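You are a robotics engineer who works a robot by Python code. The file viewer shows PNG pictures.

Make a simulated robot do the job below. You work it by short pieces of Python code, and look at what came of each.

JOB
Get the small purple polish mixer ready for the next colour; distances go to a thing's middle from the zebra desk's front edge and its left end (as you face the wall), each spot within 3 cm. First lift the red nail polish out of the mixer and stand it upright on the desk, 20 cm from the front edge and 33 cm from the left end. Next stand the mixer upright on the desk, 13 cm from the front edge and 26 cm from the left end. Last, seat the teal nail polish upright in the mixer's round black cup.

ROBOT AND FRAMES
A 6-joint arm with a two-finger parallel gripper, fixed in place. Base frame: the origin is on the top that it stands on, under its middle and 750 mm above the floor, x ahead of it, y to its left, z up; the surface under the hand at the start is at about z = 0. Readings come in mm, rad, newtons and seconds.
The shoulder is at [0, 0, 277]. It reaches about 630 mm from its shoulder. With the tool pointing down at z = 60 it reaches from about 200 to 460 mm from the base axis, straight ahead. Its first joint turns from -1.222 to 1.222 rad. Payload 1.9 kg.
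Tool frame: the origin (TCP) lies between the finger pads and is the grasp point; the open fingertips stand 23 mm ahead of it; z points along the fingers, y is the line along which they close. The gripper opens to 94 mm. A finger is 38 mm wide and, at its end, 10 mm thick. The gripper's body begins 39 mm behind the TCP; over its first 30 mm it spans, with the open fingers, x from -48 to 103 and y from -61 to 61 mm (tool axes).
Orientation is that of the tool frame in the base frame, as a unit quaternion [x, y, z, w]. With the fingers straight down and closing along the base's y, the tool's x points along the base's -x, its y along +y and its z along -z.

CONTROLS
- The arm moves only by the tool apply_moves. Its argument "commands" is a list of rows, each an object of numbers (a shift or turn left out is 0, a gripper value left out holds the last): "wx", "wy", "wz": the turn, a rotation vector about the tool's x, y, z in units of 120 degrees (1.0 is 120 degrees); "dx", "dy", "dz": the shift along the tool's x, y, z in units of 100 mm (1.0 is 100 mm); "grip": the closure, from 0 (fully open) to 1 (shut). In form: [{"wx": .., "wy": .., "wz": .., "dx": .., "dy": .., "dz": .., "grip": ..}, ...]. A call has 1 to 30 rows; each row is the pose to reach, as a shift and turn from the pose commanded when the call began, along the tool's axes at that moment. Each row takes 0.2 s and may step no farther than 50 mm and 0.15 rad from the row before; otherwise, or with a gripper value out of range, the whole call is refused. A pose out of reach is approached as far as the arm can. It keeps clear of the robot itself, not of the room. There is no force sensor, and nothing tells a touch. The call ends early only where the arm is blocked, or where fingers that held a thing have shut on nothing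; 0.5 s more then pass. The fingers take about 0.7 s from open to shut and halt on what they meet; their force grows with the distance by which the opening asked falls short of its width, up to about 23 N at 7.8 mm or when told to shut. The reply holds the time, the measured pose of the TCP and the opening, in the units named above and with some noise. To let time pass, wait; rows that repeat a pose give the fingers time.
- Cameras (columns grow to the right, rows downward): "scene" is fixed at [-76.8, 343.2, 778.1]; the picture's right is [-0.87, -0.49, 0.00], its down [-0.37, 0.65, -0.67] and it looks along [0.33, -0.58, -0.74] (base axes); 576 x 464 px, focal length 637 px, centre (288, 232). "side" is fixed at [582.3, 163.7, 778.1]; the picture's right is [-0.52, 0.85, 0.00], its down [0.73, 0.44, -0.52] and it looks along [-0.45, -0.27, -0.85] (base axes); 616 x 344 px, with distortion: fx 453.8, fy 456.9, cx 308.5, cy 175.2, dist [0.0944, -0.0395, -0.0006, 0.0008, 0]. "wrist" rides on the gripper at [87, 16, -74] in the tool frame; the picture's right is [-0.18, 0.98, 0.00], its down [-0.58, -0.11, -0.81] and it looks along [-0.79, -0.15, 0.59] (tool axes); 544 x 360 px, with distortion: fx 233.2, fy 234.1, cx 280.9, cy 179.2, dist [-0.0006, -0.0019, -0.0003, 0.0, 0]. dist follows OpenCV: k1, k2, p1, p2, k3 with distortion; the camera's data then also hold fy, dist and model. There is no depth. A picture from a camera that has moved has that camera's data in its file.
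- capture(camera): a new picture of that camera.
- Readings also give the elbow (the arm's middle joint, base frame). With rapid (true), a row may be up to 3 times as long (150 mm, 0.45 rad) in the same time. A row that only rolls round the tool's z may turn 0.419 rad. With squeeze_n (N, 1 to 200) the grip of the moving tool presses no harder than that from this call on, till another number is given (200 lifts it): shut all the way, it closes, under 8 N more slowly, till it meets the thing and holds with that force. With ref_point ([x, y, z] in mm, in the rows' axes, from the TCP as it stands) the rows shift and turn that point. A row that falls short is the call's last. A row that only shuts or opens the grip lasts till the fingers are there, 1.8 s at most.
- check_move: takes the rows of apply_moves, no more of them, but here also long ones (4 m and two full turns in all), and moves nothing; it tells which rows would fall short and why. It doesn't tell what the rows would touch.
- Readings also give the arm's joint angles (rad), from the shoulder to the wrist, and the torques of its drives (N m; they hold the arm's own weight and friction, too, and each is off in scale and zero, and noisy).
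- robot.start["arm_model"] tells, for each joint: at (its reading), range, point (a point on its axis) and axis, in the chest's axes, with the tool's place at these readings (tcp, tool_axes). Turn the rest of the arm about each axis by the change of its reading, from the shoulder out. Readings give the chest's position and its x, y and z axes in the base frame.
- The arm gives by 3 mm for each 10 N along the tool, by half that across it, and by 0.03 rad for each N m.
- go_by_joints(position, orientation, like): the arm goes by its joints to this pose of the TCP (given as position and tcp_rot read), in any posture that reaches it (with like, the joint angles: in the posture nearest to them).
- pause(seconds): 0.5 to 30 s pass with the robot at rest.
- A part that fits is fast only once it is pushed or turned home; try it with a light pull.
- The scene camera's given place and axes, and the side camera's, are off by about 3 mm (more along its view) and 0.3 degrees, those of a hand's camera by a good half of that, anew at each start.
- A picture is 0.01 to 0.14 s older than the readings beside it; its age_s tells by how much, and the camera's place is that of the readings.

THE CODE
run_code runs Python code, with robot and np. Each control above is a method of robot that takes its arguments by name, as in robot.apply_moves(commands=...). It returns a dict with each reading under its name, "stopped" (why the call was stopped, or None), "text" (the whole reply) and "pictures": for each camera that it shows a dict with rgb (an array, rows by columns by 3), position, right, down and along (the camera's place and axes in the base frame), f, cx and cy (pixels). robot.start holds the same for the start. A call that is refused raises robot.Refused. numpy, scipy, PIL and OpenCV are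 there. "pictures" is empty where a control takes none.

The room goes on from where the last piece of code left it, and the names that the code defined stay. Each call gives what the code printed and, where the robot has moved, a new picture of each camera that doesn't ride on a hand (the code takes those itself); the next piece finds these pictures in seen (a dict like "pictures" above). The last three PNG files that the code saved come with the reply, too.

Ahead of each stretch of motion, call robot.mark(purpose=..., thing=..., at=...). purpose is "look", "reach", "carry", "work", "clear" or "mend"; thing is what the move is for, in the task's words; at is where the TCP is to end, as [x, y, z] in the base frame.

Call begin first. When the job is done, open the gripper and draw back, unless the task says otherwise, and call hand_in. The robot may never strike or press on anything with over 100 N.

Request:
begin()

```text
The code runs in /workdir/runs/start0.
time: 0.0
position: [269.1, -186.7, 292.5]
tcp_rot: [0.0, 1.0, 0.001, 0.0]
gripper_width: 94.0
joint angles: [0.609, 0.419, 0.0, 1.478, -0.428, 1.477, -1.037]
joint torques: [0.25, -6.27, -0.42, -3.44, -0.02, 0.02, 0.0]
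elbow: [103.9, -71.4, 502.8]
chest position: [1.2, 0.2, 276.1]
chest axes: [[1.0, 0.0, 0.0], [0.0, 1.0, 0.0], [0.0, 0.0, 1.0]]
at 0 s; pictures: scene, side
```

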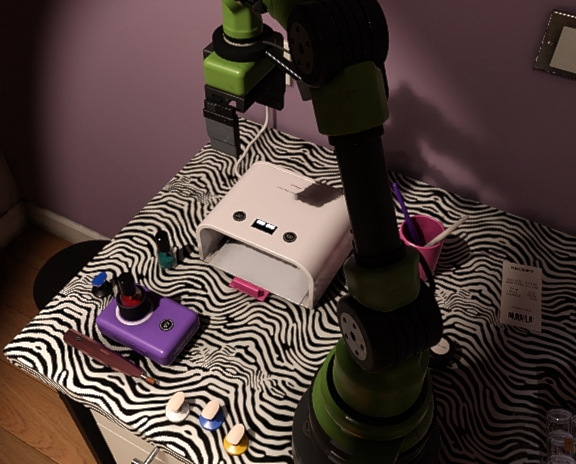

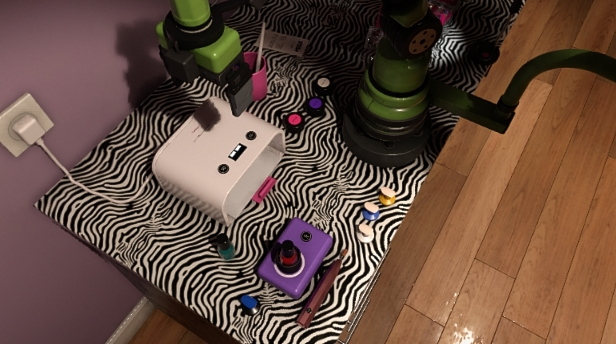

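```python
import cv2, json
from PIL import Image
s=robot.start
print(s.keys())
print(s['text'])
print(s['arm_model'])
for k,p in s['pictures'].items():
    print(k,{a:b for a,b in p.items() if a!='rgb'})
def zoom(p,box,sc,name,gamma=0.7,grid=False):
    rgb=p['rgb'] if isinstance(p,dict) else p
    x0,y0,x1,y1=box
    im=np.asarray(rgb)[y0:y1,x0:x1].astype(np.float32)/255
    im=cv2.resize(im,None,fx=sc,fy=sc,interpolation=cv2.INTER_CUBIC)
    im=(np.clip(im,0,1)**gamma*255).astype(np.uint8)
    Image.fromarray(im).save(name)
    return im
P0=s['pictures']
w=robot.capture(camera='wrist')
print({a:b for a,b in w['pictures']['wrist'].items() if a!='rgb'})
W0=w['pictures']['wrist']
zoom(P0['scene'],(0,0,576,464),2,'a.png')
zoom(P0['side'],(0,0,616,344),2,'b.png')
zoom(W0,(0,0,544,360),2,'c.png')
```

```text
dict_keys(['stopped', 'text', 'time', 'position', 'tcp_rot', 'gripper_width', 'joint angles', 'joint torques', 'elbow', 'chest position', 'chest axes', 'pictures', 'arm_model'])
time: 0.0
position: [269.1, -186.7, 292.5]
tcp_rot: [0.0, 1.0, 0.001, 0.0]
gripper_width: 94.0
joint angles: [0.609, 0.419, 0.0, 1.478, -0.428, 1.477, -1.037]
joint torques: [0.25, -6.27, -0.42, -3.44, -0.02, 0.02, 0.0]
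elbow: [103.9, -71.4, 502.8]
chest position: [1.2, 0.2, 276.1]
chest axes: [[1.0, 0.0, 0.0], [0.0, 1.0, 0.0], [0.0, 0.0, 1.0]]
{'at': [0.60895, 0.41888, 0.0, 1.47829, -0.42708, 1.47655, -1.03603], 'range': [[-1.18682, 1.18682], [-1.46608, 2.05949], [0.0, 0.0], [0.03491, 2.56563], [-2.86234, 2.86234], [-2.86234, 2.86234], [-3.00197, 3.00197]], 'point': [[0.0, 0.0, -107.0], [0.0, 0.0, 0.0], [25.8, -18.0, 70.6], [104.2, -72.7, 225.4], [160.9, -112.2, 227.7], [267.8, -186.8, 183.6], [267.9, -186.8, 123.6]], 'axis': [[0.0, 0.0, -1.0], [0.572, 0.8202, 0.0], [0.0, 0.0, 0.0], [0.572, 0.8202, 0.0], [0.7769, -0.5418, -0.3206], [0.7451, 0.4413, -0.5001], [0.0002, 0.0, -1.0]], 'slides': [False, False, False, False, False, False, False], 'tcp': [267.9, -186.8, 16.6], 'tool_axes': [[-1.0, 0.0, -0.0002], [0.0, 1.0, 0.0], [0.0002, 0.0, -1.0]]}
scene {'position': array([-76.8, 343.2, 778.1]), 'right': array([-0.8696, -0.4937,  0.    ]), 'down': array([-0.3666,  0.6457, -0.6699]), 'along': array([ 0.3307, -0.5825, -0.7425]), 'f': 637.4, 'cx': 288.0, 'cy': 232.0, 'age_s': 0.034}
wrist {'position': array([ 180.2, -170.3,  365.9]), 'right': array([ 1.847e-01,  9.828e-01, -2.000e-04]), 'down': array([ 0.5817, -0.1091,  0.8061]), 'along': array([ 0.7922, -0.1491, -0.5918]), 'f': 233.2, 'cx': 280.9, 'cy': 179.2, 'fy': 234.1, 'dist': array([-0.0006, -0.0019, -0.0003,  0.    ,  0.    ]), 'model': 'radial', 'age_s': 0.038}
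side {'position': array([582.3, 163.7, 778.1]), 'right': array([-0.5209,  0.8536,  0.    ]), 'down': array([ 0.727 ,  0.4436, -0.5241]), 'along': array([-0.4474, -0.273 , -0.8516]), 'f': 453.8, 'cx': 308.5, 'cy': 175.2, 'fy': 456.9, 'dist': array([ 0.0944, -0.0395, -0.0006,  0.0008,  0.    ]), 'model': 'radial', 'age_s': 0.046}
{'position': array([ 180.2, -170.3,  365.9]), 'right': array([ 1.847e-01,  9.828e-01, -2.000e-04]), 'down': array([ 0.5817, -0.1091,  0.8061]), 'along': array([ 0.7922, -0.1491, -0.5918]), 'f': 233.2, 'cx': 280.9, 'cy': 179.2, 'fy': 234.1, 'dist': array([-0.0006, -0.0019, -0.0003,  0.    ,  0.    ]), 'model': 'radial', 'age_s': 0.038}
at 0 s; pictures: a.png, b.png, c.png
```

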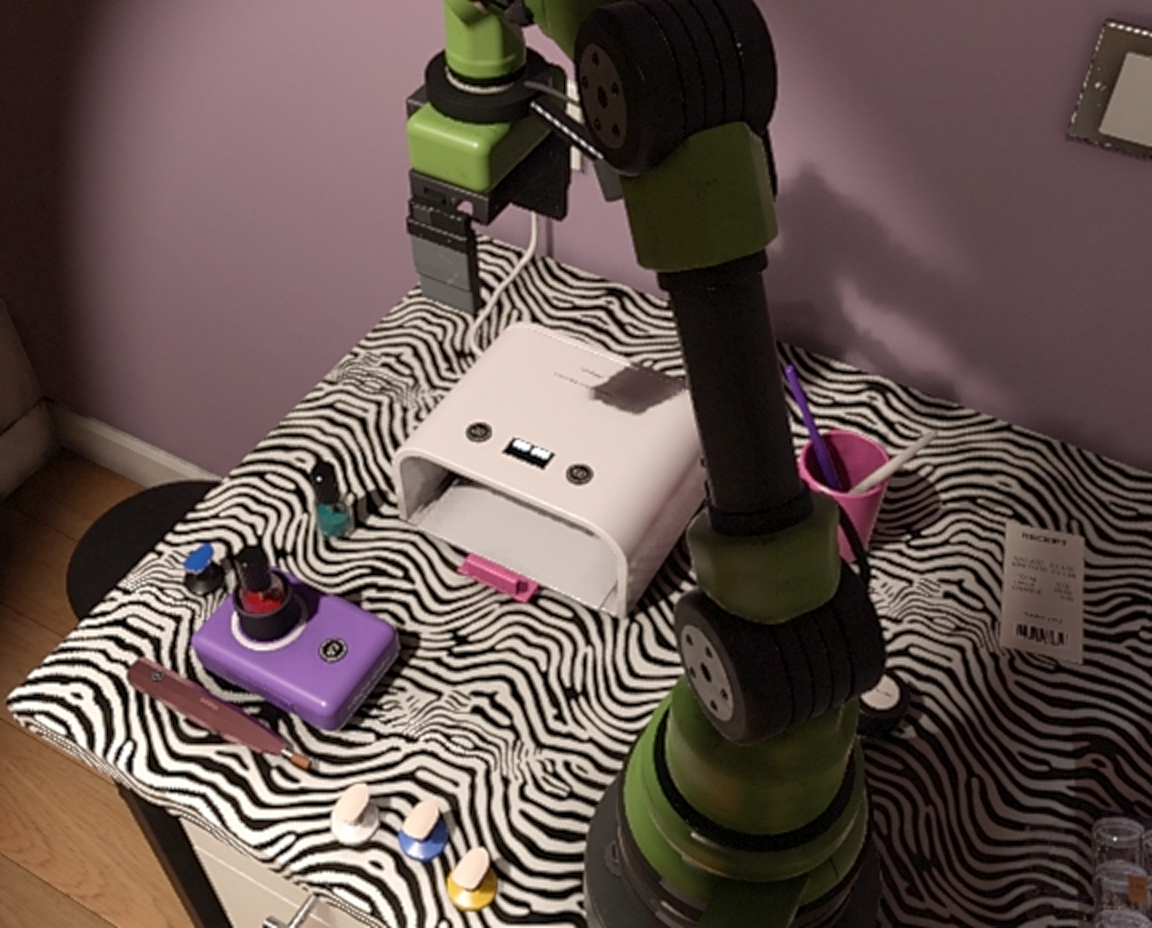

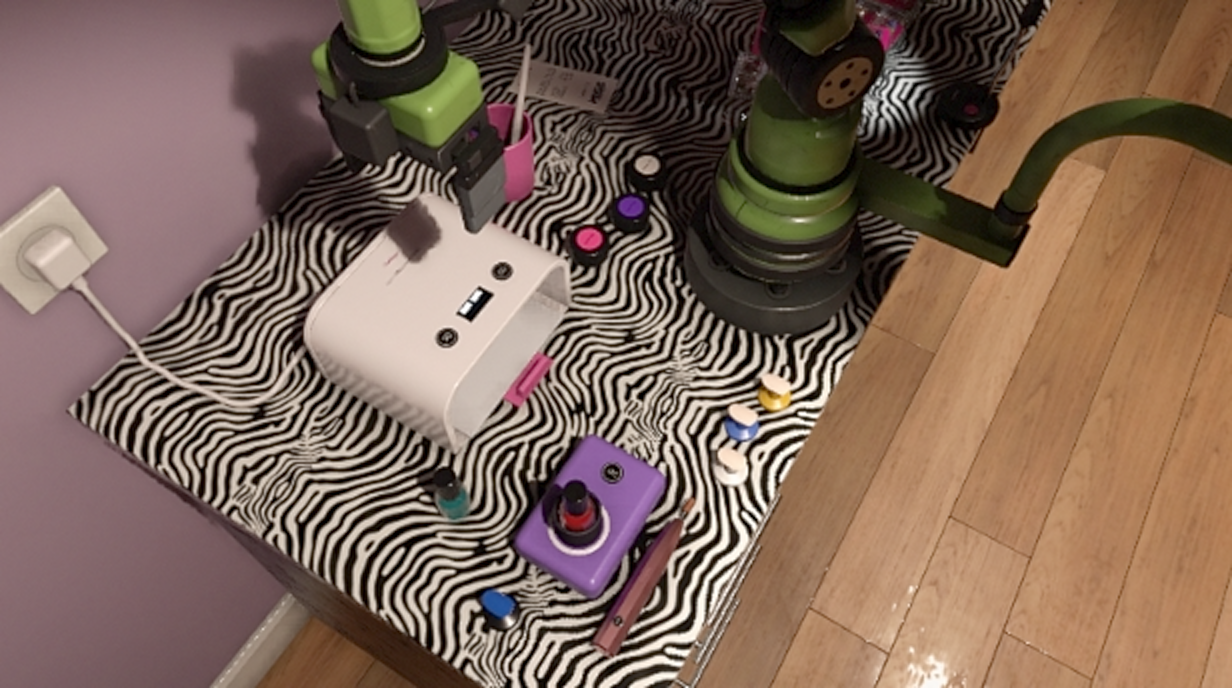

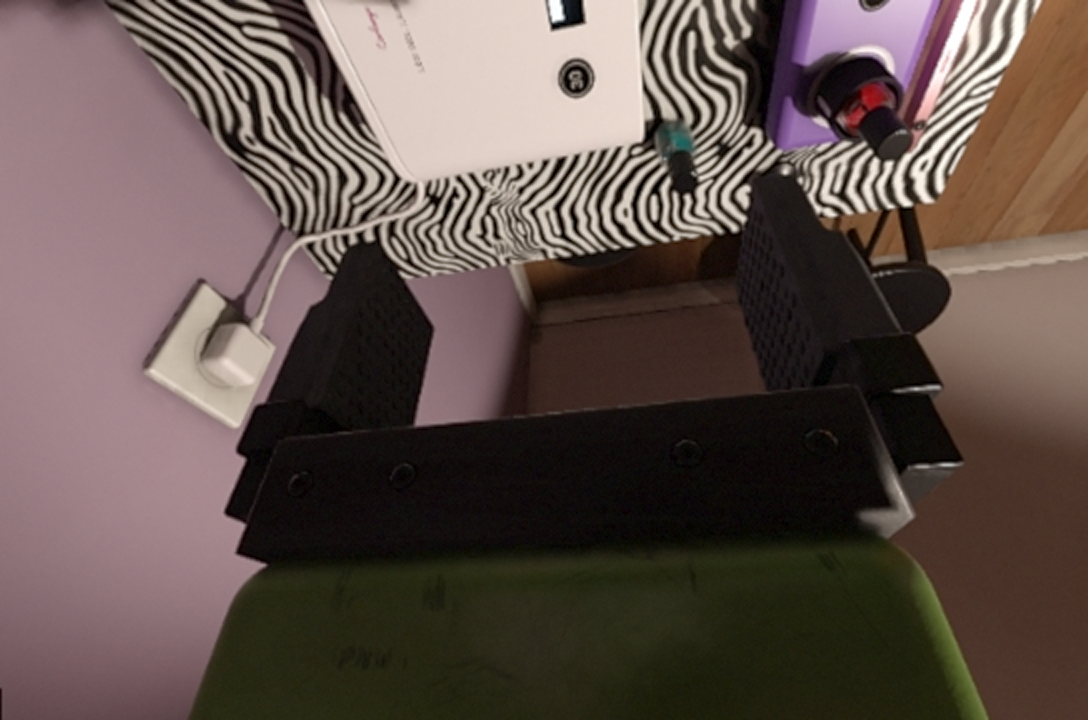

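```python
def Kof(p):
    return np.array([[p['f'],0,p['cx']],[0,p.get('fy',p['f']),p['cy']],[0,0,1.]]), np.array(p.get('dist',np.zeros(5)),float)
def Rof(p): return np.array([p['right'],p['down'],p['along']],float)
def ray(p,uv):
    K,d=Kof(p)
    n=cv2.undistortPoints(np.array([[uv]],float),K,d)[0,0]
    v=Rof(p).T@np.array([n[0],n[1],1]); return np.array(p['position'],float),v/np.linalg.norm(v)
def onz(p,uv,z=0):
    o,v=ray(p,uv); return o+v*(z-o[2])/v[2]
def proj(p,X):
    K,d=Kof(p); X=np.atleast_2d(np.array(X,float))
    c=(X-p['position'])@Rof(p).T
    uv,_=cv2.projectPoints(c,np.zeros(3),np.zeros(3),K,d); return uv[:,0]
def tri(*obs):
    A=np.zeros((3,3));b=np.zeros(3)
    for p,uv in obs:
        o,v=ray(p,uv);M=np.eye(3)-np.outer(v,v);A+=M;b+=M@o
    X=np.linalg.solve(A,b)
    return X,[np.round(proj(p,X)[0]-uv,1) for p,uv in obs]
np.set_printoptions(precision=1,suppress=True)
def avg(cam,n=8):
    ps=[robot.capture(camera=cam)['pictures'][cam] for i in range(n)]
    p=dict(ps[0]); p['rgb']=np.mean([q['rgb'] for q in ps],axis=0).astype(np.float32)
    for k in ('position','right','down','along'): p[k]=np.mean([q[k] for q in ps],axis=0)
    return p
SC=avg('scene',4);SD=avg('side',4);W0=avg('wrist',4)
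def ortho(p,xr,yr,z,sc):
    # picture: up = -y (wall), left = +x
    xs=np.arange(xr[1],xr[0],-1/sc); ys=np.arange(yr[0],yr[1],1/sc)
    X,Y=np.meshgrid(xs,ys)
    uv=proj(p,np.c_[X.ravel(),Y.ravel(),np.full(X.size,z)]).reshape(*X.shape,2).astype(np.float32)
    im=cv2.remap(np.asarray(p['rgb'],np.float32),uv[...,0],uv[...,1],cv2.INTER_CUBIC)
    im=((np.clip(im/255,0,1))**0.7*255).astype(np.uint8)
    for x in range(int(np.ceil(xr[0]/50))*50,int(xr[1]),50):
        c=int((xr[1]-x)*sc); cv2.line(im,(c,0),(c,12),(0,255,0),1); cv2.putText(im,str(x),(c+2,22),0,0.4,(0,255,0),1)
        for y in range(int(np.ceil(yr[0]/50))*50,int(yr[1]),50):
            r=int((y-yr[0])*sc); cv2.circle(im,(c,r),2,(0,255,0),-1)
    for y in range(int(np.ceil(yr[0]/50))*50,int(yr[1]),50):
        r=int((y-yr[0])*sc); cv2.putText(im,str(y),(2,r),0,0.4,(0,255,0),1)
    return im
Image.fromarray(ortho(SC,(-100,600),(-550,200),0,1.3)).save('a.png')
Image.fromarray(ortho(SD,(-100,600),(-550,200),0,1.3)).save('b.png')
print(onz(SC,(3,351)),onz(SD,(34,205)),onz(W0,(469.5,101)))
```

```text
[507.1 126.9   0. ] [ 499.5 -493.6    0. ] [497.6 119.9   0. ]
at 0 s; pictures: a.png, b.png
```

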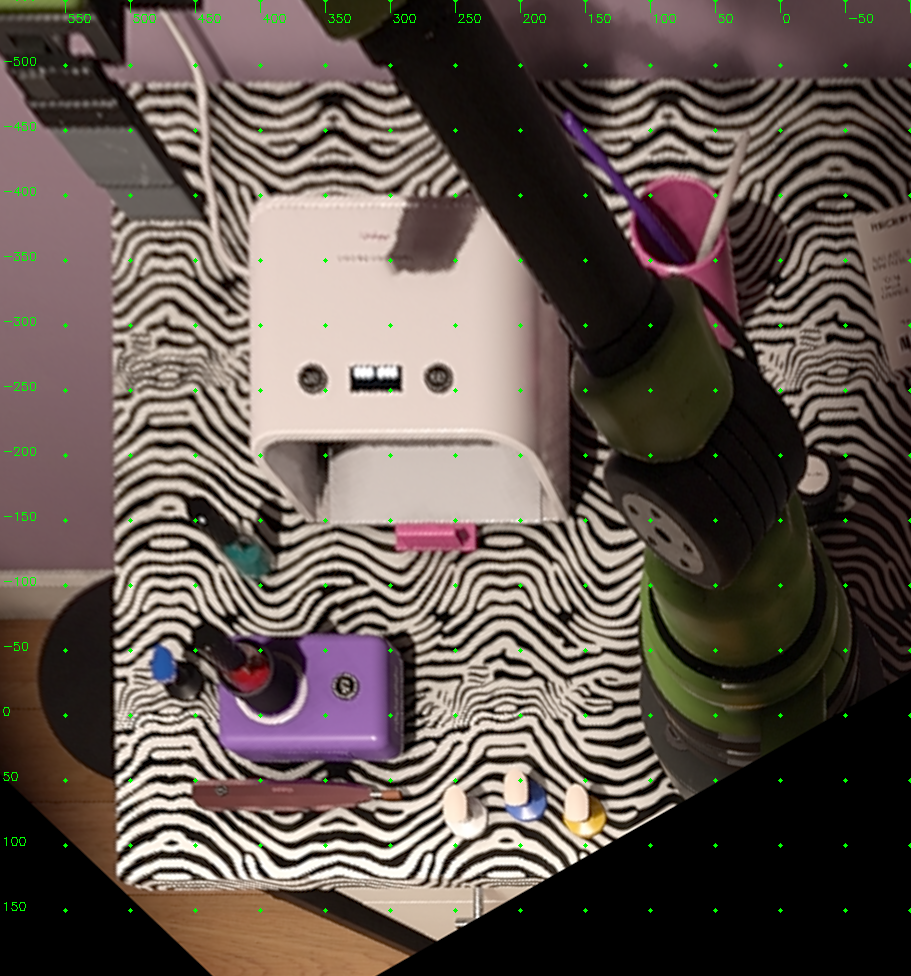

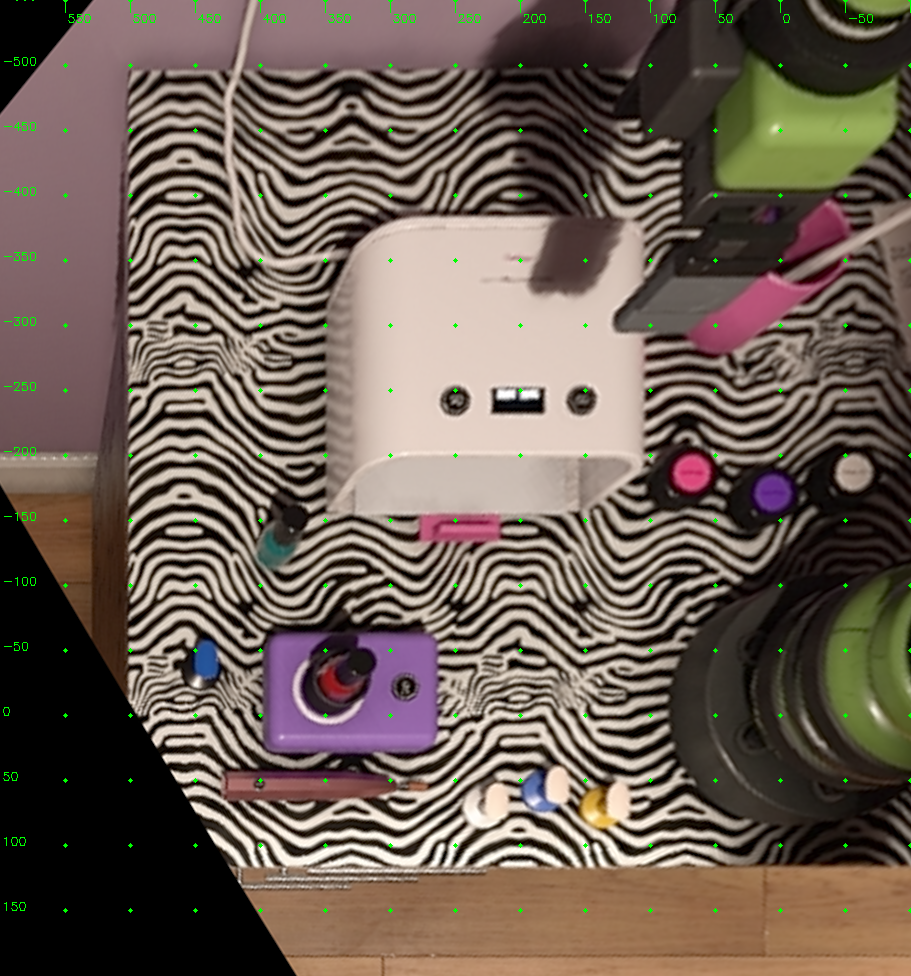

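```python
zoom(SC,(55,215,215,395),6,'a.png',0.55)
zoom(SD,(200,205,360,335),7,'b.png',0.55)
zoom(W0,(310,0,500,120),6,'c.png',0.55)
```

```text
at 0 s; pictures: a.png, b.png, c.png
```

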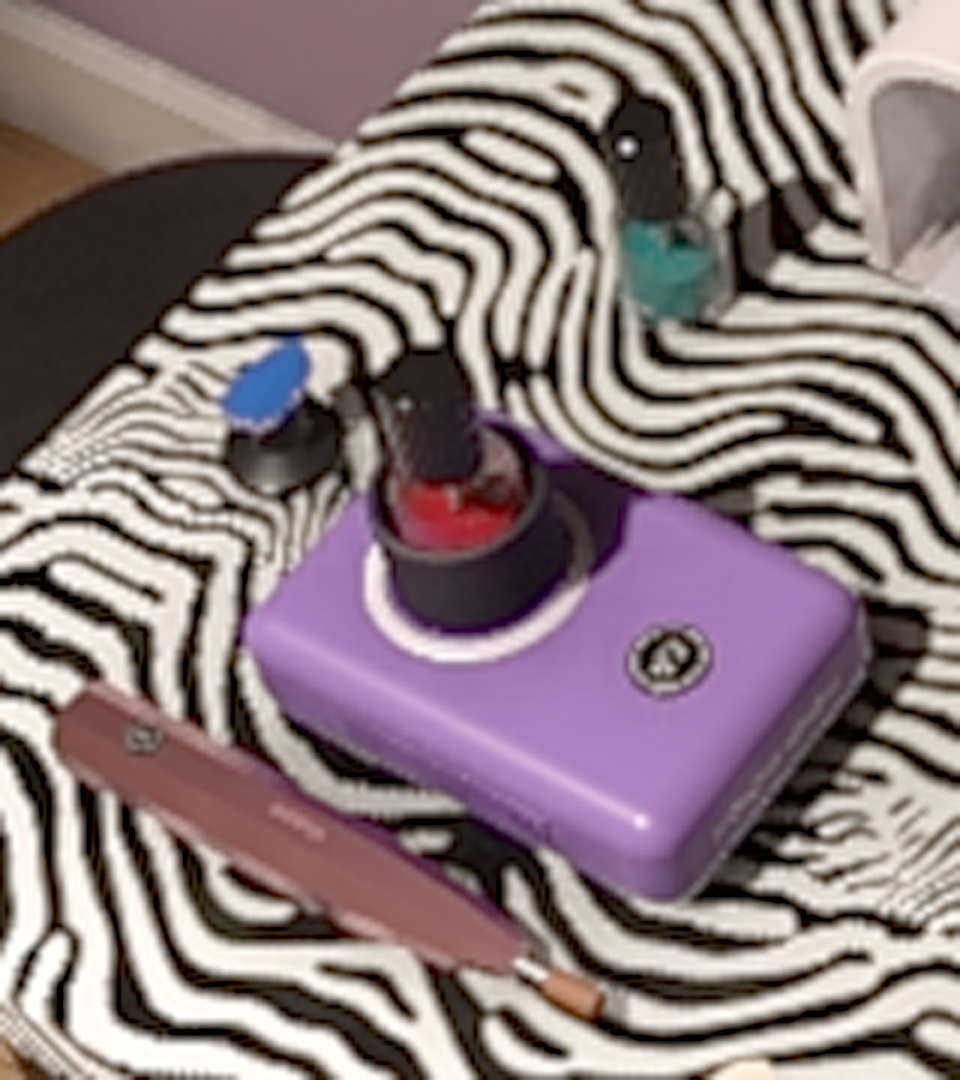

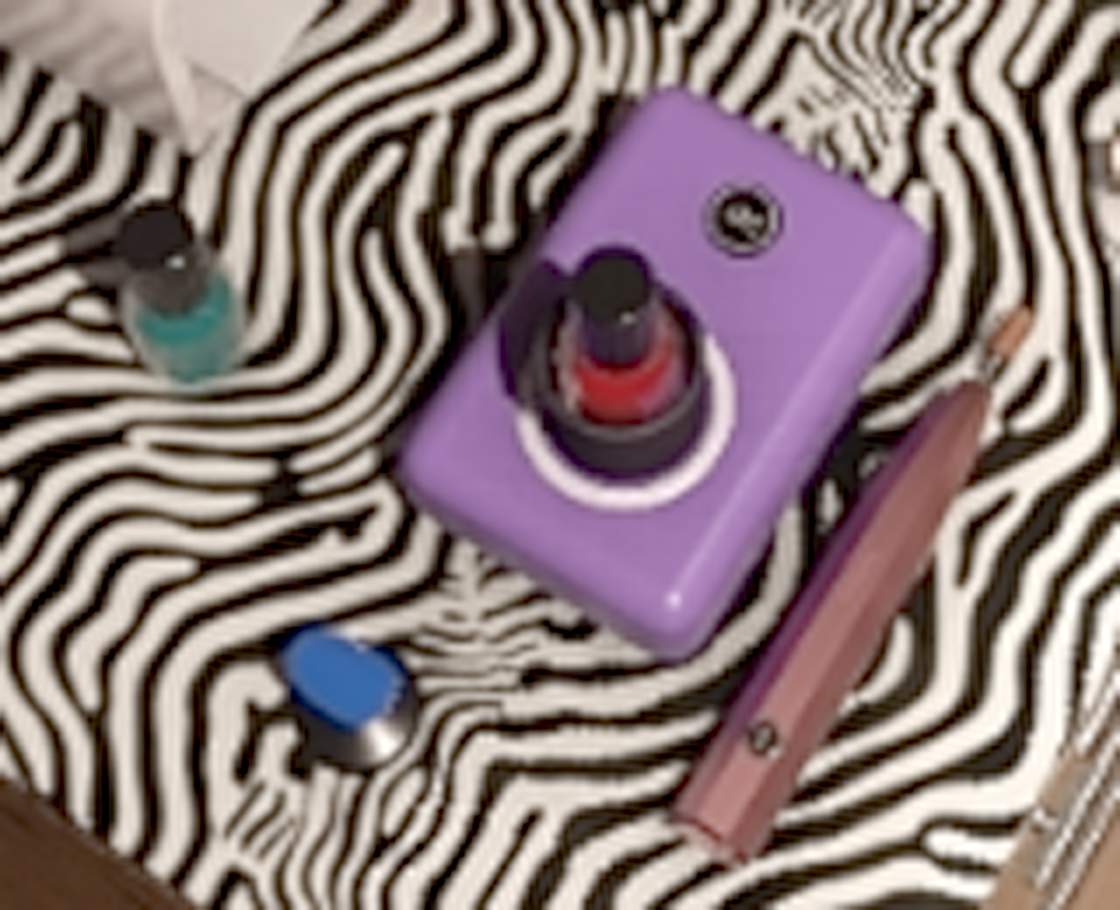

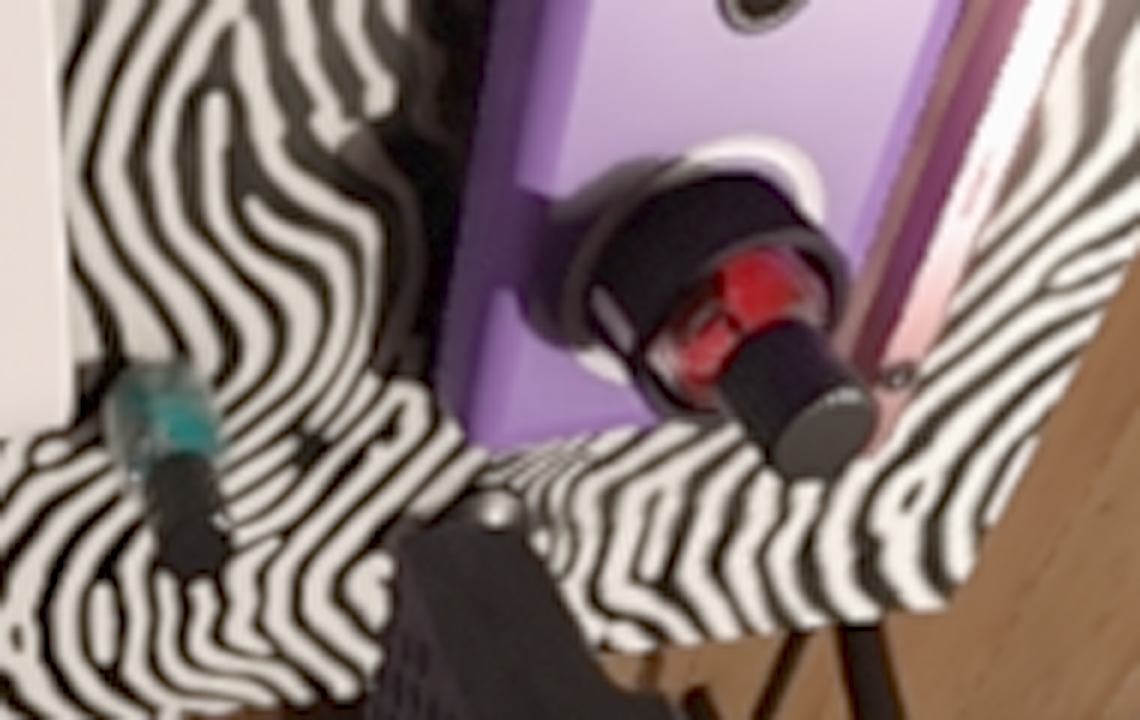

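```python
from scipy.spatial.transform import Rotation as Rot
from scipy.optimize import least_squares
def patch(p,cx,cy,h,z=0,sc=1):
    g=np.arange(-h,h+1e-6,1/sc)
    X,Y=np.meshgrid(cx+g,cy+g)
    uv=proj(p,np.c_[X.ravel(),Y.ravel(),np.full(X.size,z)]).reshape(*X.shape,2).astype(np.float32)
    H,W=p['rgb'].shape[:2]
    if uv.min()<1 or uv[...,0].max()>W-2 or uv[...,1].max()>H-2: return None
    if 'g' not in p: p['g']=np.asarray(p['rgb'],np.float32).mean(2)
    return cv2.remap(p['g'],uv[...,0],uv[...,1],cv2.INTER_CUBIC)
def match(pa,pb,h=16,sr=16,thr=0.85,step=20,xr=(-100,500),yr=(-480,110)):
    out=[]
    for x in np.arange(*xr,step):
        for y in np.arange(*yr,step):
            a=patch(pa,x,y,h);b=patch(pb,x,y,h+sr)
            if a is None or b is None or a.std()<15: continue
            r=cv2.matchTemplate(b,a,cv2.TM_CCOEFF_NORMED)
            _,m,_,(i,j)=cv2.minMaxLoc(r)
            if m<thr or i in(0,2*sr) or j in (0,2*sr): continue
            q=r[j-1:j+2,i-1:i+2].astype(float)
            g=np.array([(q[1,2]-q[1,0])/2,(q[2,1]-q[0,1])/2])
            Hs=np.array([[q[1,2]+q[1,0]-2*q[1,1],(q[2,2]+q[0,0]-q[0,2]-q[2,0])/4],[0,q[2,1]+q[0,1]-2*q[1,1]]]);Hs[1,0]=Hs[0,1]
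            if np.linalg.eigvalsh(-Hs).min()<0.015: continue
            d=np.array([i-sr,j-sr])-np.linalg.solve(Hs,g)
            out.append((proj(pa,[x,y,0])[0],proj(pb,[x+d[0],y+d[1],0])[0],(x,y),d,m))
    return out
M1=match(SD,SC,sr=20);M2=match(SD,W0,h=14,sr=10,step=10,xr=(300,500));M3=match(SC,W0,h=14,sr=18,step=10,xr=(300,500))
for M in (M1,M2,M3):
    print(len(M))
    for m in M[::max(1,len(M)//15)]: print(m[2],m[3],round(m[4],2))
```

```text
215
(np.int64(-100), np.int64(-420)) [15.1  7.5] 0.96
(np.int64(-40), np.int64(-300)) [13.5  7.4] 0.9
(np.int64(140), np.int64(-100)) [11.3  8. ] 0.95
(np.int64(160), np.int64(0)) [10.7  7.7] 0.93
(np.int64(200), np.int64(-60)) [11.   8.1] 0.98
(np.int64(240), np.int64(-260)) [ 13.6 -17.2] 0.99
(np.int64(260), np.int64(-420)) [13.1  8.1] 0.9
(np.int64(280), np.int64(-120)) [11.5  8.6] 0.95
(np.int64(300), np.int64(60)) [10.3  8.4] 0.87
(np.int64(340), np.int64(-460)) [14.1  9.2] 0.98
(np.int64(360), np.int64(60)) [9.9 8.9] 0.92
(np.int64(400), np.int64(-420)) [13.9  9.3] 0.97
(np.int64(420), np.int64(-120)) [11.3  9.5] 0.9
(np.int64(440), np.int64(-100)) [11.5  9.2] 0.96
(np.int64(460), np.int64(-140)) [11.8  9.3] 0.97
(np.int64(480), np.int64(-140)) [11.7  9.3] 0.97
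282
(np.int64(330), np.int64(-130)) [-0.7  5.3] 0.97
(np.int64(360), np.int64(-100)) [-1.1  5. ] 0.99
(np.int64(390), np.int64(-110)) [-2.3  4.8] 0.89
(np.int64(410), np.int64(-440)) [1.6 8.8] 0.91
(np.int64(410), np.int64(-80)) [-2.2  4.1] 0.98
(np.int64(420), np.int64(-250)) [-2.2  7.4] 0.98
(np.int64(430), np.int64(-310)) [-2.4  8.7] 0.98
(np.int64(440), np.int64(-340)) [-2.2  9.1] 0.98
(np.int64(440), np.int64(-80)) [-2.8  4.1] 0.98
(np.int64(450), np.int64(-230)) [-2.8  7.1] 0.99
(np.int64(460), np.int64(-340)) [-2.9  9.3] 0.97
(np.int64(460), np.int64(-120)) [-2.   5.1] 0.94
(np.int64(470), np.int64(-240)) [-3.8  7.2] 0.98
(np.int64(480), np.int64(-350)) [-3.5  9.2] 0.94
(np.int64(480), np.int64(-100)) [-4.   4.5] 0.95
(np.int64(490), np.int64(-180)) [-5.1  5.2] 0.93
384
(np.int64(300), np.int64(-460)) [-13.4   2.9] 0.98
(np.int64(340), np.int64(-460)) [-14.    2.8] 0.99
(np.int64(360), np.int64(-440)) [-14.5   2.2] 0.98
(np.int64(380), np.int64(-140)) [-9.1 12.3] 0.89
(np.int64(400), np.int64(-440)) [-15.4   2.2] 0.99
(np.int64(410), np.int64(-320)) [-15.6   0.1] 0.94
(np.int64(420), np.int64(-310)) [-15.4  -0.2] 0.9
(np.int64(430), np.int64(-390)) [-15.3   0.7] 0.94
(np.int64(440), np.int64(-430)) [-16.1   1.9] 0.98
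(np.int64(450), np.int64(-420)) [-15.9   1.7] 0.87
(np.int64(450), np.int64(100)) [-13.4  -8. ] 0.97
(np.int64(460), np.int64(-80)) [-14.4  -4.8] 0.9
(np.int64(470), np.int64(-140)) [-15.   -3.9] 0.97
(np.int64(480), np.int64(-250)) [-16.   -1.8] 0.96
(np.int64(480), np.int64(90)) [-14.1  -8. ] 0.97
(np.int64(490), np.int64(-90)) [-15.3  -4.8] 0.95
at 0 s; pictures: none, as the robot has not moved
```

```python
for i in range(3):
    r=robot.capture(camera='wrist'); print({k:v for k,v in r.items() if k not in('pictures',)}, r['pictures']['wrist']['position'])
def corr(p,d):
    q=dict(p); R=Rot.from_rotvec(d[3:]).as_matrix()
    q['position']=np.array(p['position'])+d[:3]
    for k in('right','down','along'): q[k]=R@p[k]
    return q
def onzs(p,uv,z=0):
    K,d=Kof(p)
    n=cv2.undistortPoints(np.array(uv,float).reshape(-1,1,2),K,d)[:,0]
    v=np.c_[n,np.ones(len(n))]@Rof(p); o=np.array(p['position'])
    return o+v*((z-o[2])/v[:,2])[:,None]
def clean(M,t=1.0):
    a=np.array([m[2] for m in M],np.float32);b=a+np.array([m[3] for m in M],np.float32)
    H,inl=cv2.findHomography(a,b,cv2.RANSAC,t)
    return [m for m,i in zip(M,inl.ravel()) if i]
C1,C2,C3=clean(M1),clean(M2),clean(M3);print(len(C1),len(C2),len(C3))
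sig=np.r_[[3]*3,[np.radians(.3)]*3,[3]*3,[np.radians(.3)]*3,[1.8]*3,[np.radians(.2)]*3]
def res(x):
    sd,sc,w=corr(SD,x[:6]),corr(SC,x[6:12]),corr(W0,x[12:18])
    r=[x/sig]
    for M,a,b in((C1,sd,sc),(C2,sd,w),(C3,sc,w)):
        r.append(((onzs(a,[m[0] for m in M])-onzs(b,[m[1] for m in M]))[:,:2]/0.8).ravel())
    return np.concatenate(r)
f=least_squares(res,np.zeros(18),x_scale=sig)
print((f.x/sig).reshape(3,6), np.std(f.fun[18:])*.8)
SDc,SCc,W0c=corr(SD,f.x[:6]),corr(SC,f.x[6:12]),corr(W0,f.x[12:18])
print(onz(SCc,(3,351)),onz(SDc,(34,205)),onz(W0c,(469.5,101)))
Image.fromarray(ortho(SCc,(-130,550),(-200,150),0,1.8)).save('a.png')
Image.fromarray(ortho(SDc,(-130,550),(-200,150),0,1.8)).save('b.png')
def z2(x,y,box,sc): return np.array([box[0]+(x+.5)/sc-.5,box[1]+(y+.5)/sc-.5])
A=lambda x,y:(SCc,z2(x,y,(55,215),6)); B=lambda x,y:(SDc,z2(x,y,(200,205),7)); C=lambda x,y:(W0c,z2(x,y,(310,0),6))
print('button',tri(A(669,660),B(742,218)))
print('redcap',tri(A(415,378),B(612,283),C(826,436)))
print('tealcap',tri(A(637,122),B(153,234),C(192,545)))
print('cuprim',tri(A(460,488),B(620,365),C(738,325)))
print('ring',tri(A(476,570),B(626,404),C(697,262)))
print('blue',tri(A(266,385),B(343,675)))
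print('drillbtn',tri(A(143,740),B(763,738),C(897,377)))
print('drilltip',tri(A(600,1003),B(1022,315)))
```

```text
{'stopped': None, 'text': 'taken', 'taken': ''} [ 180.2 -170.3  365.9]
{'stopped': None, 'text': 'taken', 'taken': ''} [ 180.2 -170.3  365.9]
{'stopped': None, 'text': 'taken', 'taken': ''} [ 180.2 -170.3  365.9]
198 252 341
[[-0.1  0.4 -0.5  0.8 -0.6 -0. ]
 [-1.  -1.1 -1.3  0.2  0.  -1.2]
 [ 0.7  0.4  2.1 -0.  -0.9 -0.4]] 0.2249950877811572
[499.6 121.8   0. ] [ 502.  -484.8    0. ] [504.4 124.    0. ]
button (array([306.4,  -7.1,  38.9]), [array([ 0.1, -0.1]), array([0.1, 0.1])])
redcap (array([361.4,  -6.5, 109.9]), [array([ 0.7, -0.2]), array([0.5, 0.3]), array([-0.3,  0.6])])
tealcap (array([ 393.7, -119.5,   65.7]), [array([0.7, 0.1]), array([0.2, 0.2]), array([0. , 0.6])])
cuprim (array([361.9,  -7.1,  65.8]), [array([-0.7,  1. ]), array([-0.1, -0.8]), array([-0.7,  0.7])])
ring (array([361.4,  -5.7,  37.8]), [array([-0., -0.]), array([ 0.5, -0.1]), array([-0.6,  0.4])])
blue (array([448.5, -30. ,  26.1]), [array([ 0.1, -0.1]), array([0.1, 0.1])])
drillbtn (array([408.5,  61.3,  20.9]), [array([ 0.2, -0.2]), array([0. , 0.2]), array([ 0.1, -0.1])])
drilltip (array([280.6,  60.7,  10. ]), [array([-0.2,  0.2]), array([-0.1, -0.2])])
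at 0 s; pictures: a.png, b.png
```

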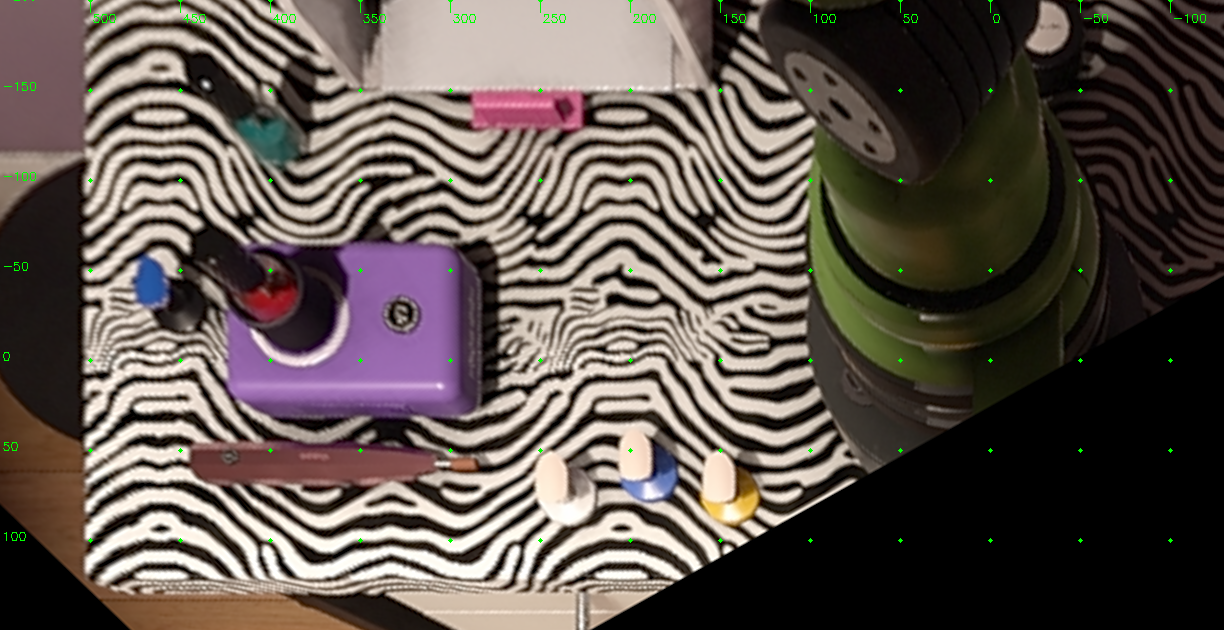

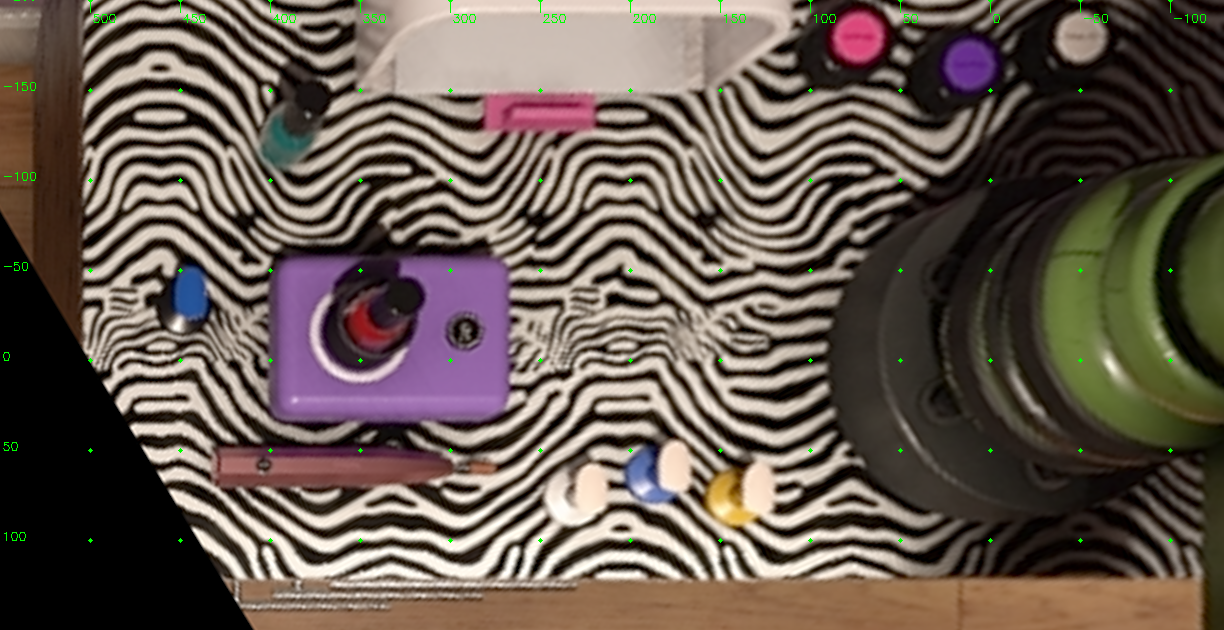

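```python
print(proj(SDc,[[180,-170,366],[268,-187-52,270],[268,-187+52,270]]),proj(SCc,[[180,-170,366],[268,-187-52,270],[268,-187+52,270]]))
zoom(SC,(180,0,340,180),5,'a.png',0.45)
zoom(SD,(140,0,290,130),6,'b.png',0.45)
print('lampbtn',tri((SCc,(239.5,215.5)),(SDc,(223,168.3))))
am=s['arm_model']
PT=np.array(am['point']);AX=np.array(am['axis']);Q0=np.array(am['at']);RG=np.array(am['range'])
def fk(q,allp=False):
    R=np.eye(3);t=np.zeros(3);pts=[]
    for i in range(7):
        pts.append(R@PT[i]+t+[0,0,277])
        if i==2: continue
        Ri=Rot.from_rotvec(AX[i]/np.linalg.norm(AX[i])*(q[i]-Q0[i])).as_matrix()
        t=t+R@(PT[i]-Ri@PT[i]);R=R@Ri
    p=R@np.array(am['tcp'])+t+[0,0,277];Rt=R@np.array(am['tool_axes']).T
    return (p,Rt,np.array(pts)) if allp else (p,Rt)
idx=[0,1,3,4,5,6]
def ik(p,R,q0):
    def r(x):
        q=np.zeros(7);q[idx]=x;pp,RR=fk(q)
        return np.r_[pp-p,200*Rot.from_matrix(RR@R.T).as_rotvec()]
    f=least_squares(r,np.array(q0)[idx]);q=np.zeros(7);q[idx]=f.x
    return q,np.linalg.norm(f.fun)
RD=np.diag([-1.,1,-1])
def Rt(yaw=0,lean=0):
    # lean>0: fingers point towards the tool's +x side
    return Rot.from_euler('z',yaw,degrees=True).as_matrix()@RD@Rot.from_euler('y',lean,degrees=True).as_matrix()
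np.set_printoptions(precision=2)
for p,y,l in [((361,-7,105),0,0),((361,-7,180),0,0),((173,-79,60),0,0),((173,-79,130),0,0),((173,-79,60),0,8),((173,-79,130),0,8),((173,-79,60),0,15),((173,-79,130),0,15),((183,-83,60),0,0),((243,-9,33),0,0),((243,-9,110),0,0),((394,-119,60),0,0),((263,-9,150),0,0)]:
    print(p,y,l,*ik(np.array(p,float),Rt(y,l),Q0))
```

```text
[[251.    4. ]
 [185.7  76.5]
 [243.1 105.5]] [[308.9  91. ]
 [272.1 105.4]
 [228.6 151.5]]
lampbtn (array([ 295.3, -184.5,   98.4]), [array([-0.1,  0.2]), array([-0.1, -0.1])])
(361, -7, 105) 0 0 [ 0.02  0.91  0.    1.58 -0.2   0.77 -0.22] 1.3570503859780074e-13
(361, -7, 180) 0 0 [ 0.02  0.72  0.    1.53 -0.28  1.05 -0.3 ] 2.02543293514753e-13
(173, -79, 60) 0 0 [ 0.43  0.84  0.    2.51  0.06 -0.24 -0.37] 2.2439199282669787e-13
(173, -79, 130) 0 0 [ 0.43  0.48  0.    2.54 -0.04  0.15 -0.46] 1.258910706101431e-13
(173, -79, 60) 0 8 [ 0.38  0.85  0.    2.4   1.98 -0.06 -2.32] 1.1944572159421085e-11
(173, -79, 130) 0 8 [ 0.38  0.52  0.    2.43 -0.26  0.38 -0.32] 1.3112201427163357e-13
(173, -79, 60) 0 15 [ 0.35  0.87  0.    2.3  -0.47  0.27 -0.02] 2.7631913859807745e-13
(173, -79, 130) 0 15 [ 0.35  0.56  0.    2.34 -0.33  0.58 -0.32] 2.6505894721655484e-13
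(183, -83, 60) 0 0 [ 0.43  0.84  0.    2.46  0.05 -0.18 -0.38] 1.687681569936318e-13
(243, -9, 33) 0 0 [ 0.04  0.97  0.    2.21  0.01 -0.04 -0.03] 1.3821183262890753e-13
(243, -9, 110) 0 0 [ 0.04  0.64  0.    2.27 -0.07  0.26 -0.1 ] 2.216180649599617e-11
(394, -119, 60) 0 0 [ 0.29  1.19  0.    1.14 -0.25  0.94 -0.54] 4.792918750813387e-14
(263, -9, 150) 0 0 [ 0.03  0.53  0.    2.15 -0.14  0.54 -0.17] 3.223966225796629e-12
at 0 s; pictures: a.png, b.png
```

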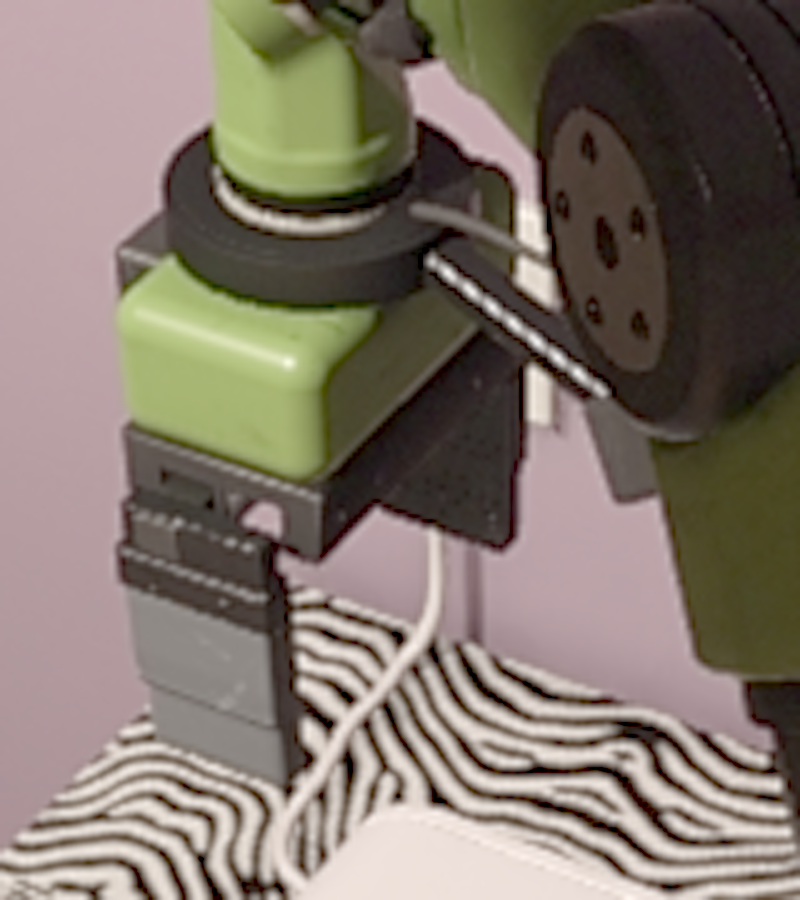

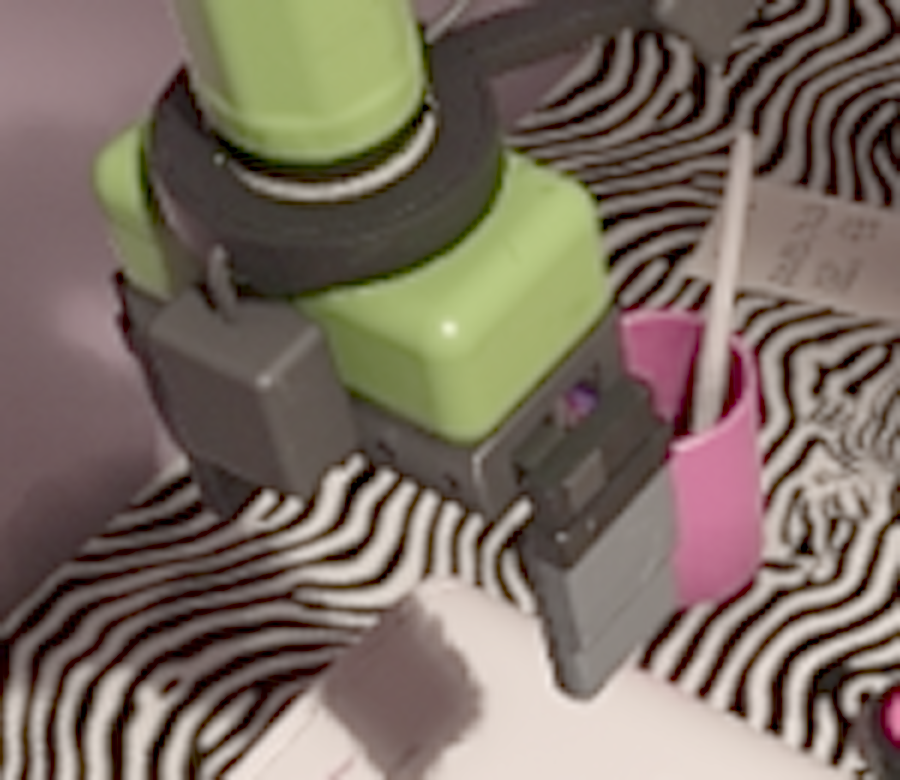

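```python
def onpl(p,uv,ax,val):
    o,v=ray(p,uv); return o+v*(val-o[ax])/v[ax]
T0=np.array([268,-186.8,293.2])
for uv in [(268,380),(295,492),(150,325),(175,438)]:
    print('box',onpl(SDc,z2(*uv,(140,0),6),0,316)-T0)
a=lambda x,y:(SCc,z2(x,y,(180,0),5)); b=lambda x,y:(SDc,z2(x,y,(140,0),6))
for n,o in dict(tip1=(a(153,737),b(590,698)),tip2=(a(277,787),b(681,610)),rail1=(a(126,425),b(478,457)),rail2=(a(322,493),b(620,320))).items():
    X,e=tri(*o);print(n,X-T0,e)
def purple(p):
    im=np.asarray(p['rgb'],np.float32); 
    im=cv2.resize(im,None,fx=4,fy=4,interpolation=cv2.INTER_CUBIC)
    m=((im[...,2]-im[...,1])>18)&(im[...,2]>im[...,0]*1.03)
    return m.astype(np.uint8)
def rbox(c,L,Wd,H,r,yaw,z0=2):
    u=np.array([[np.cos(a)*np.cos(e),np.sin(a)*np.cos(e),np.sin(e)] for a in np.linspace(0,2*np.pi,24,endpoint=False) for e in np.linspace(-np.pi/2,np.pi/2,13)])
    cs=np.array([[sx*(L/2-r),sy*(Wd/2-r),z] for sx in(-1,1) for sy in(-1,1) for z in(z0+r,H-r)])
    P=(cs[:,None]+r*u[None]).reshape(-1,3)
    return Rot.from_euler('z',yaw,degrees=True).apply(P)+[c[0],c[1],0]
def circ(c,r,z,n=48):
    t=np.linspace(0,2*np.pi,n); return np.c_[c[0]+r*np.cos(t),c[1]+r*np.sin(t),np.full(n,z)]
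def overlay(p,box,sc,name,curves=(),hulls=(),gamma=0.55):
    im=zoom(p,box,sc,name,gamma).copy()
    f=lambda X:((proj(p,X)-box[:2]+.5)*sc-.5)
    for c in curves: cv2.polylines(im,[np.round(f(c)).astype(np.int32)],False,(0,255,0),1,cv2.LINE_AA)
    for h in hulls: cv2.polylines(im,[cv2.convexHull(np.round(f(h)).astype(np.int32))],True,(255,255,0),1,cv2.LINE_AA)
    Image.fromarray(im).save(name)
cr=(361.5,-6.6);ct=(393.7,-119.5)
cur=[circ(cr,9,110),circ(cr,9.5,82),circ(cr,21,66),circ(cr,27,38),circ(ct,8.5,66),circ(ct,9,40),circ(ct,13,0)]
hu=[rbox((342,-6.7),124,84,38,8,0)]
overlay(SCc,(85,220,205,375),7,'a.png',cur,hu)
overlay(SDc,(205,210,340,305),8,'b.png',cur,hu)
overlay(W0c,(315,0,480,105),7,'c.png',cur,hu)
```

```text
box [48.   15.17 80.21]
box [48.   12.27 46.67]
box [ 48.   -15.46  78.95]
box [ 48.   -20.94  44.11]
tip1 [ 21.33  58.74 -19.71] [array([ 0.1, -0.1]), array([0.1, 0.1])]
tip2 [-13.38  59.31 -21.53] [array([-0.5,  0.7]), array([-0.4, -0.6])]
rail1 [27.97 47.48 59.57] [array([-0.3,  0.4]), array([-0.3, -0.4])]
rail2 [-22.37  46.55  57.15] [array([-0.8,  1.4]), array([-0.7, -1.2])]
at 0 s; pictures: a.png, b.png, c.png
```

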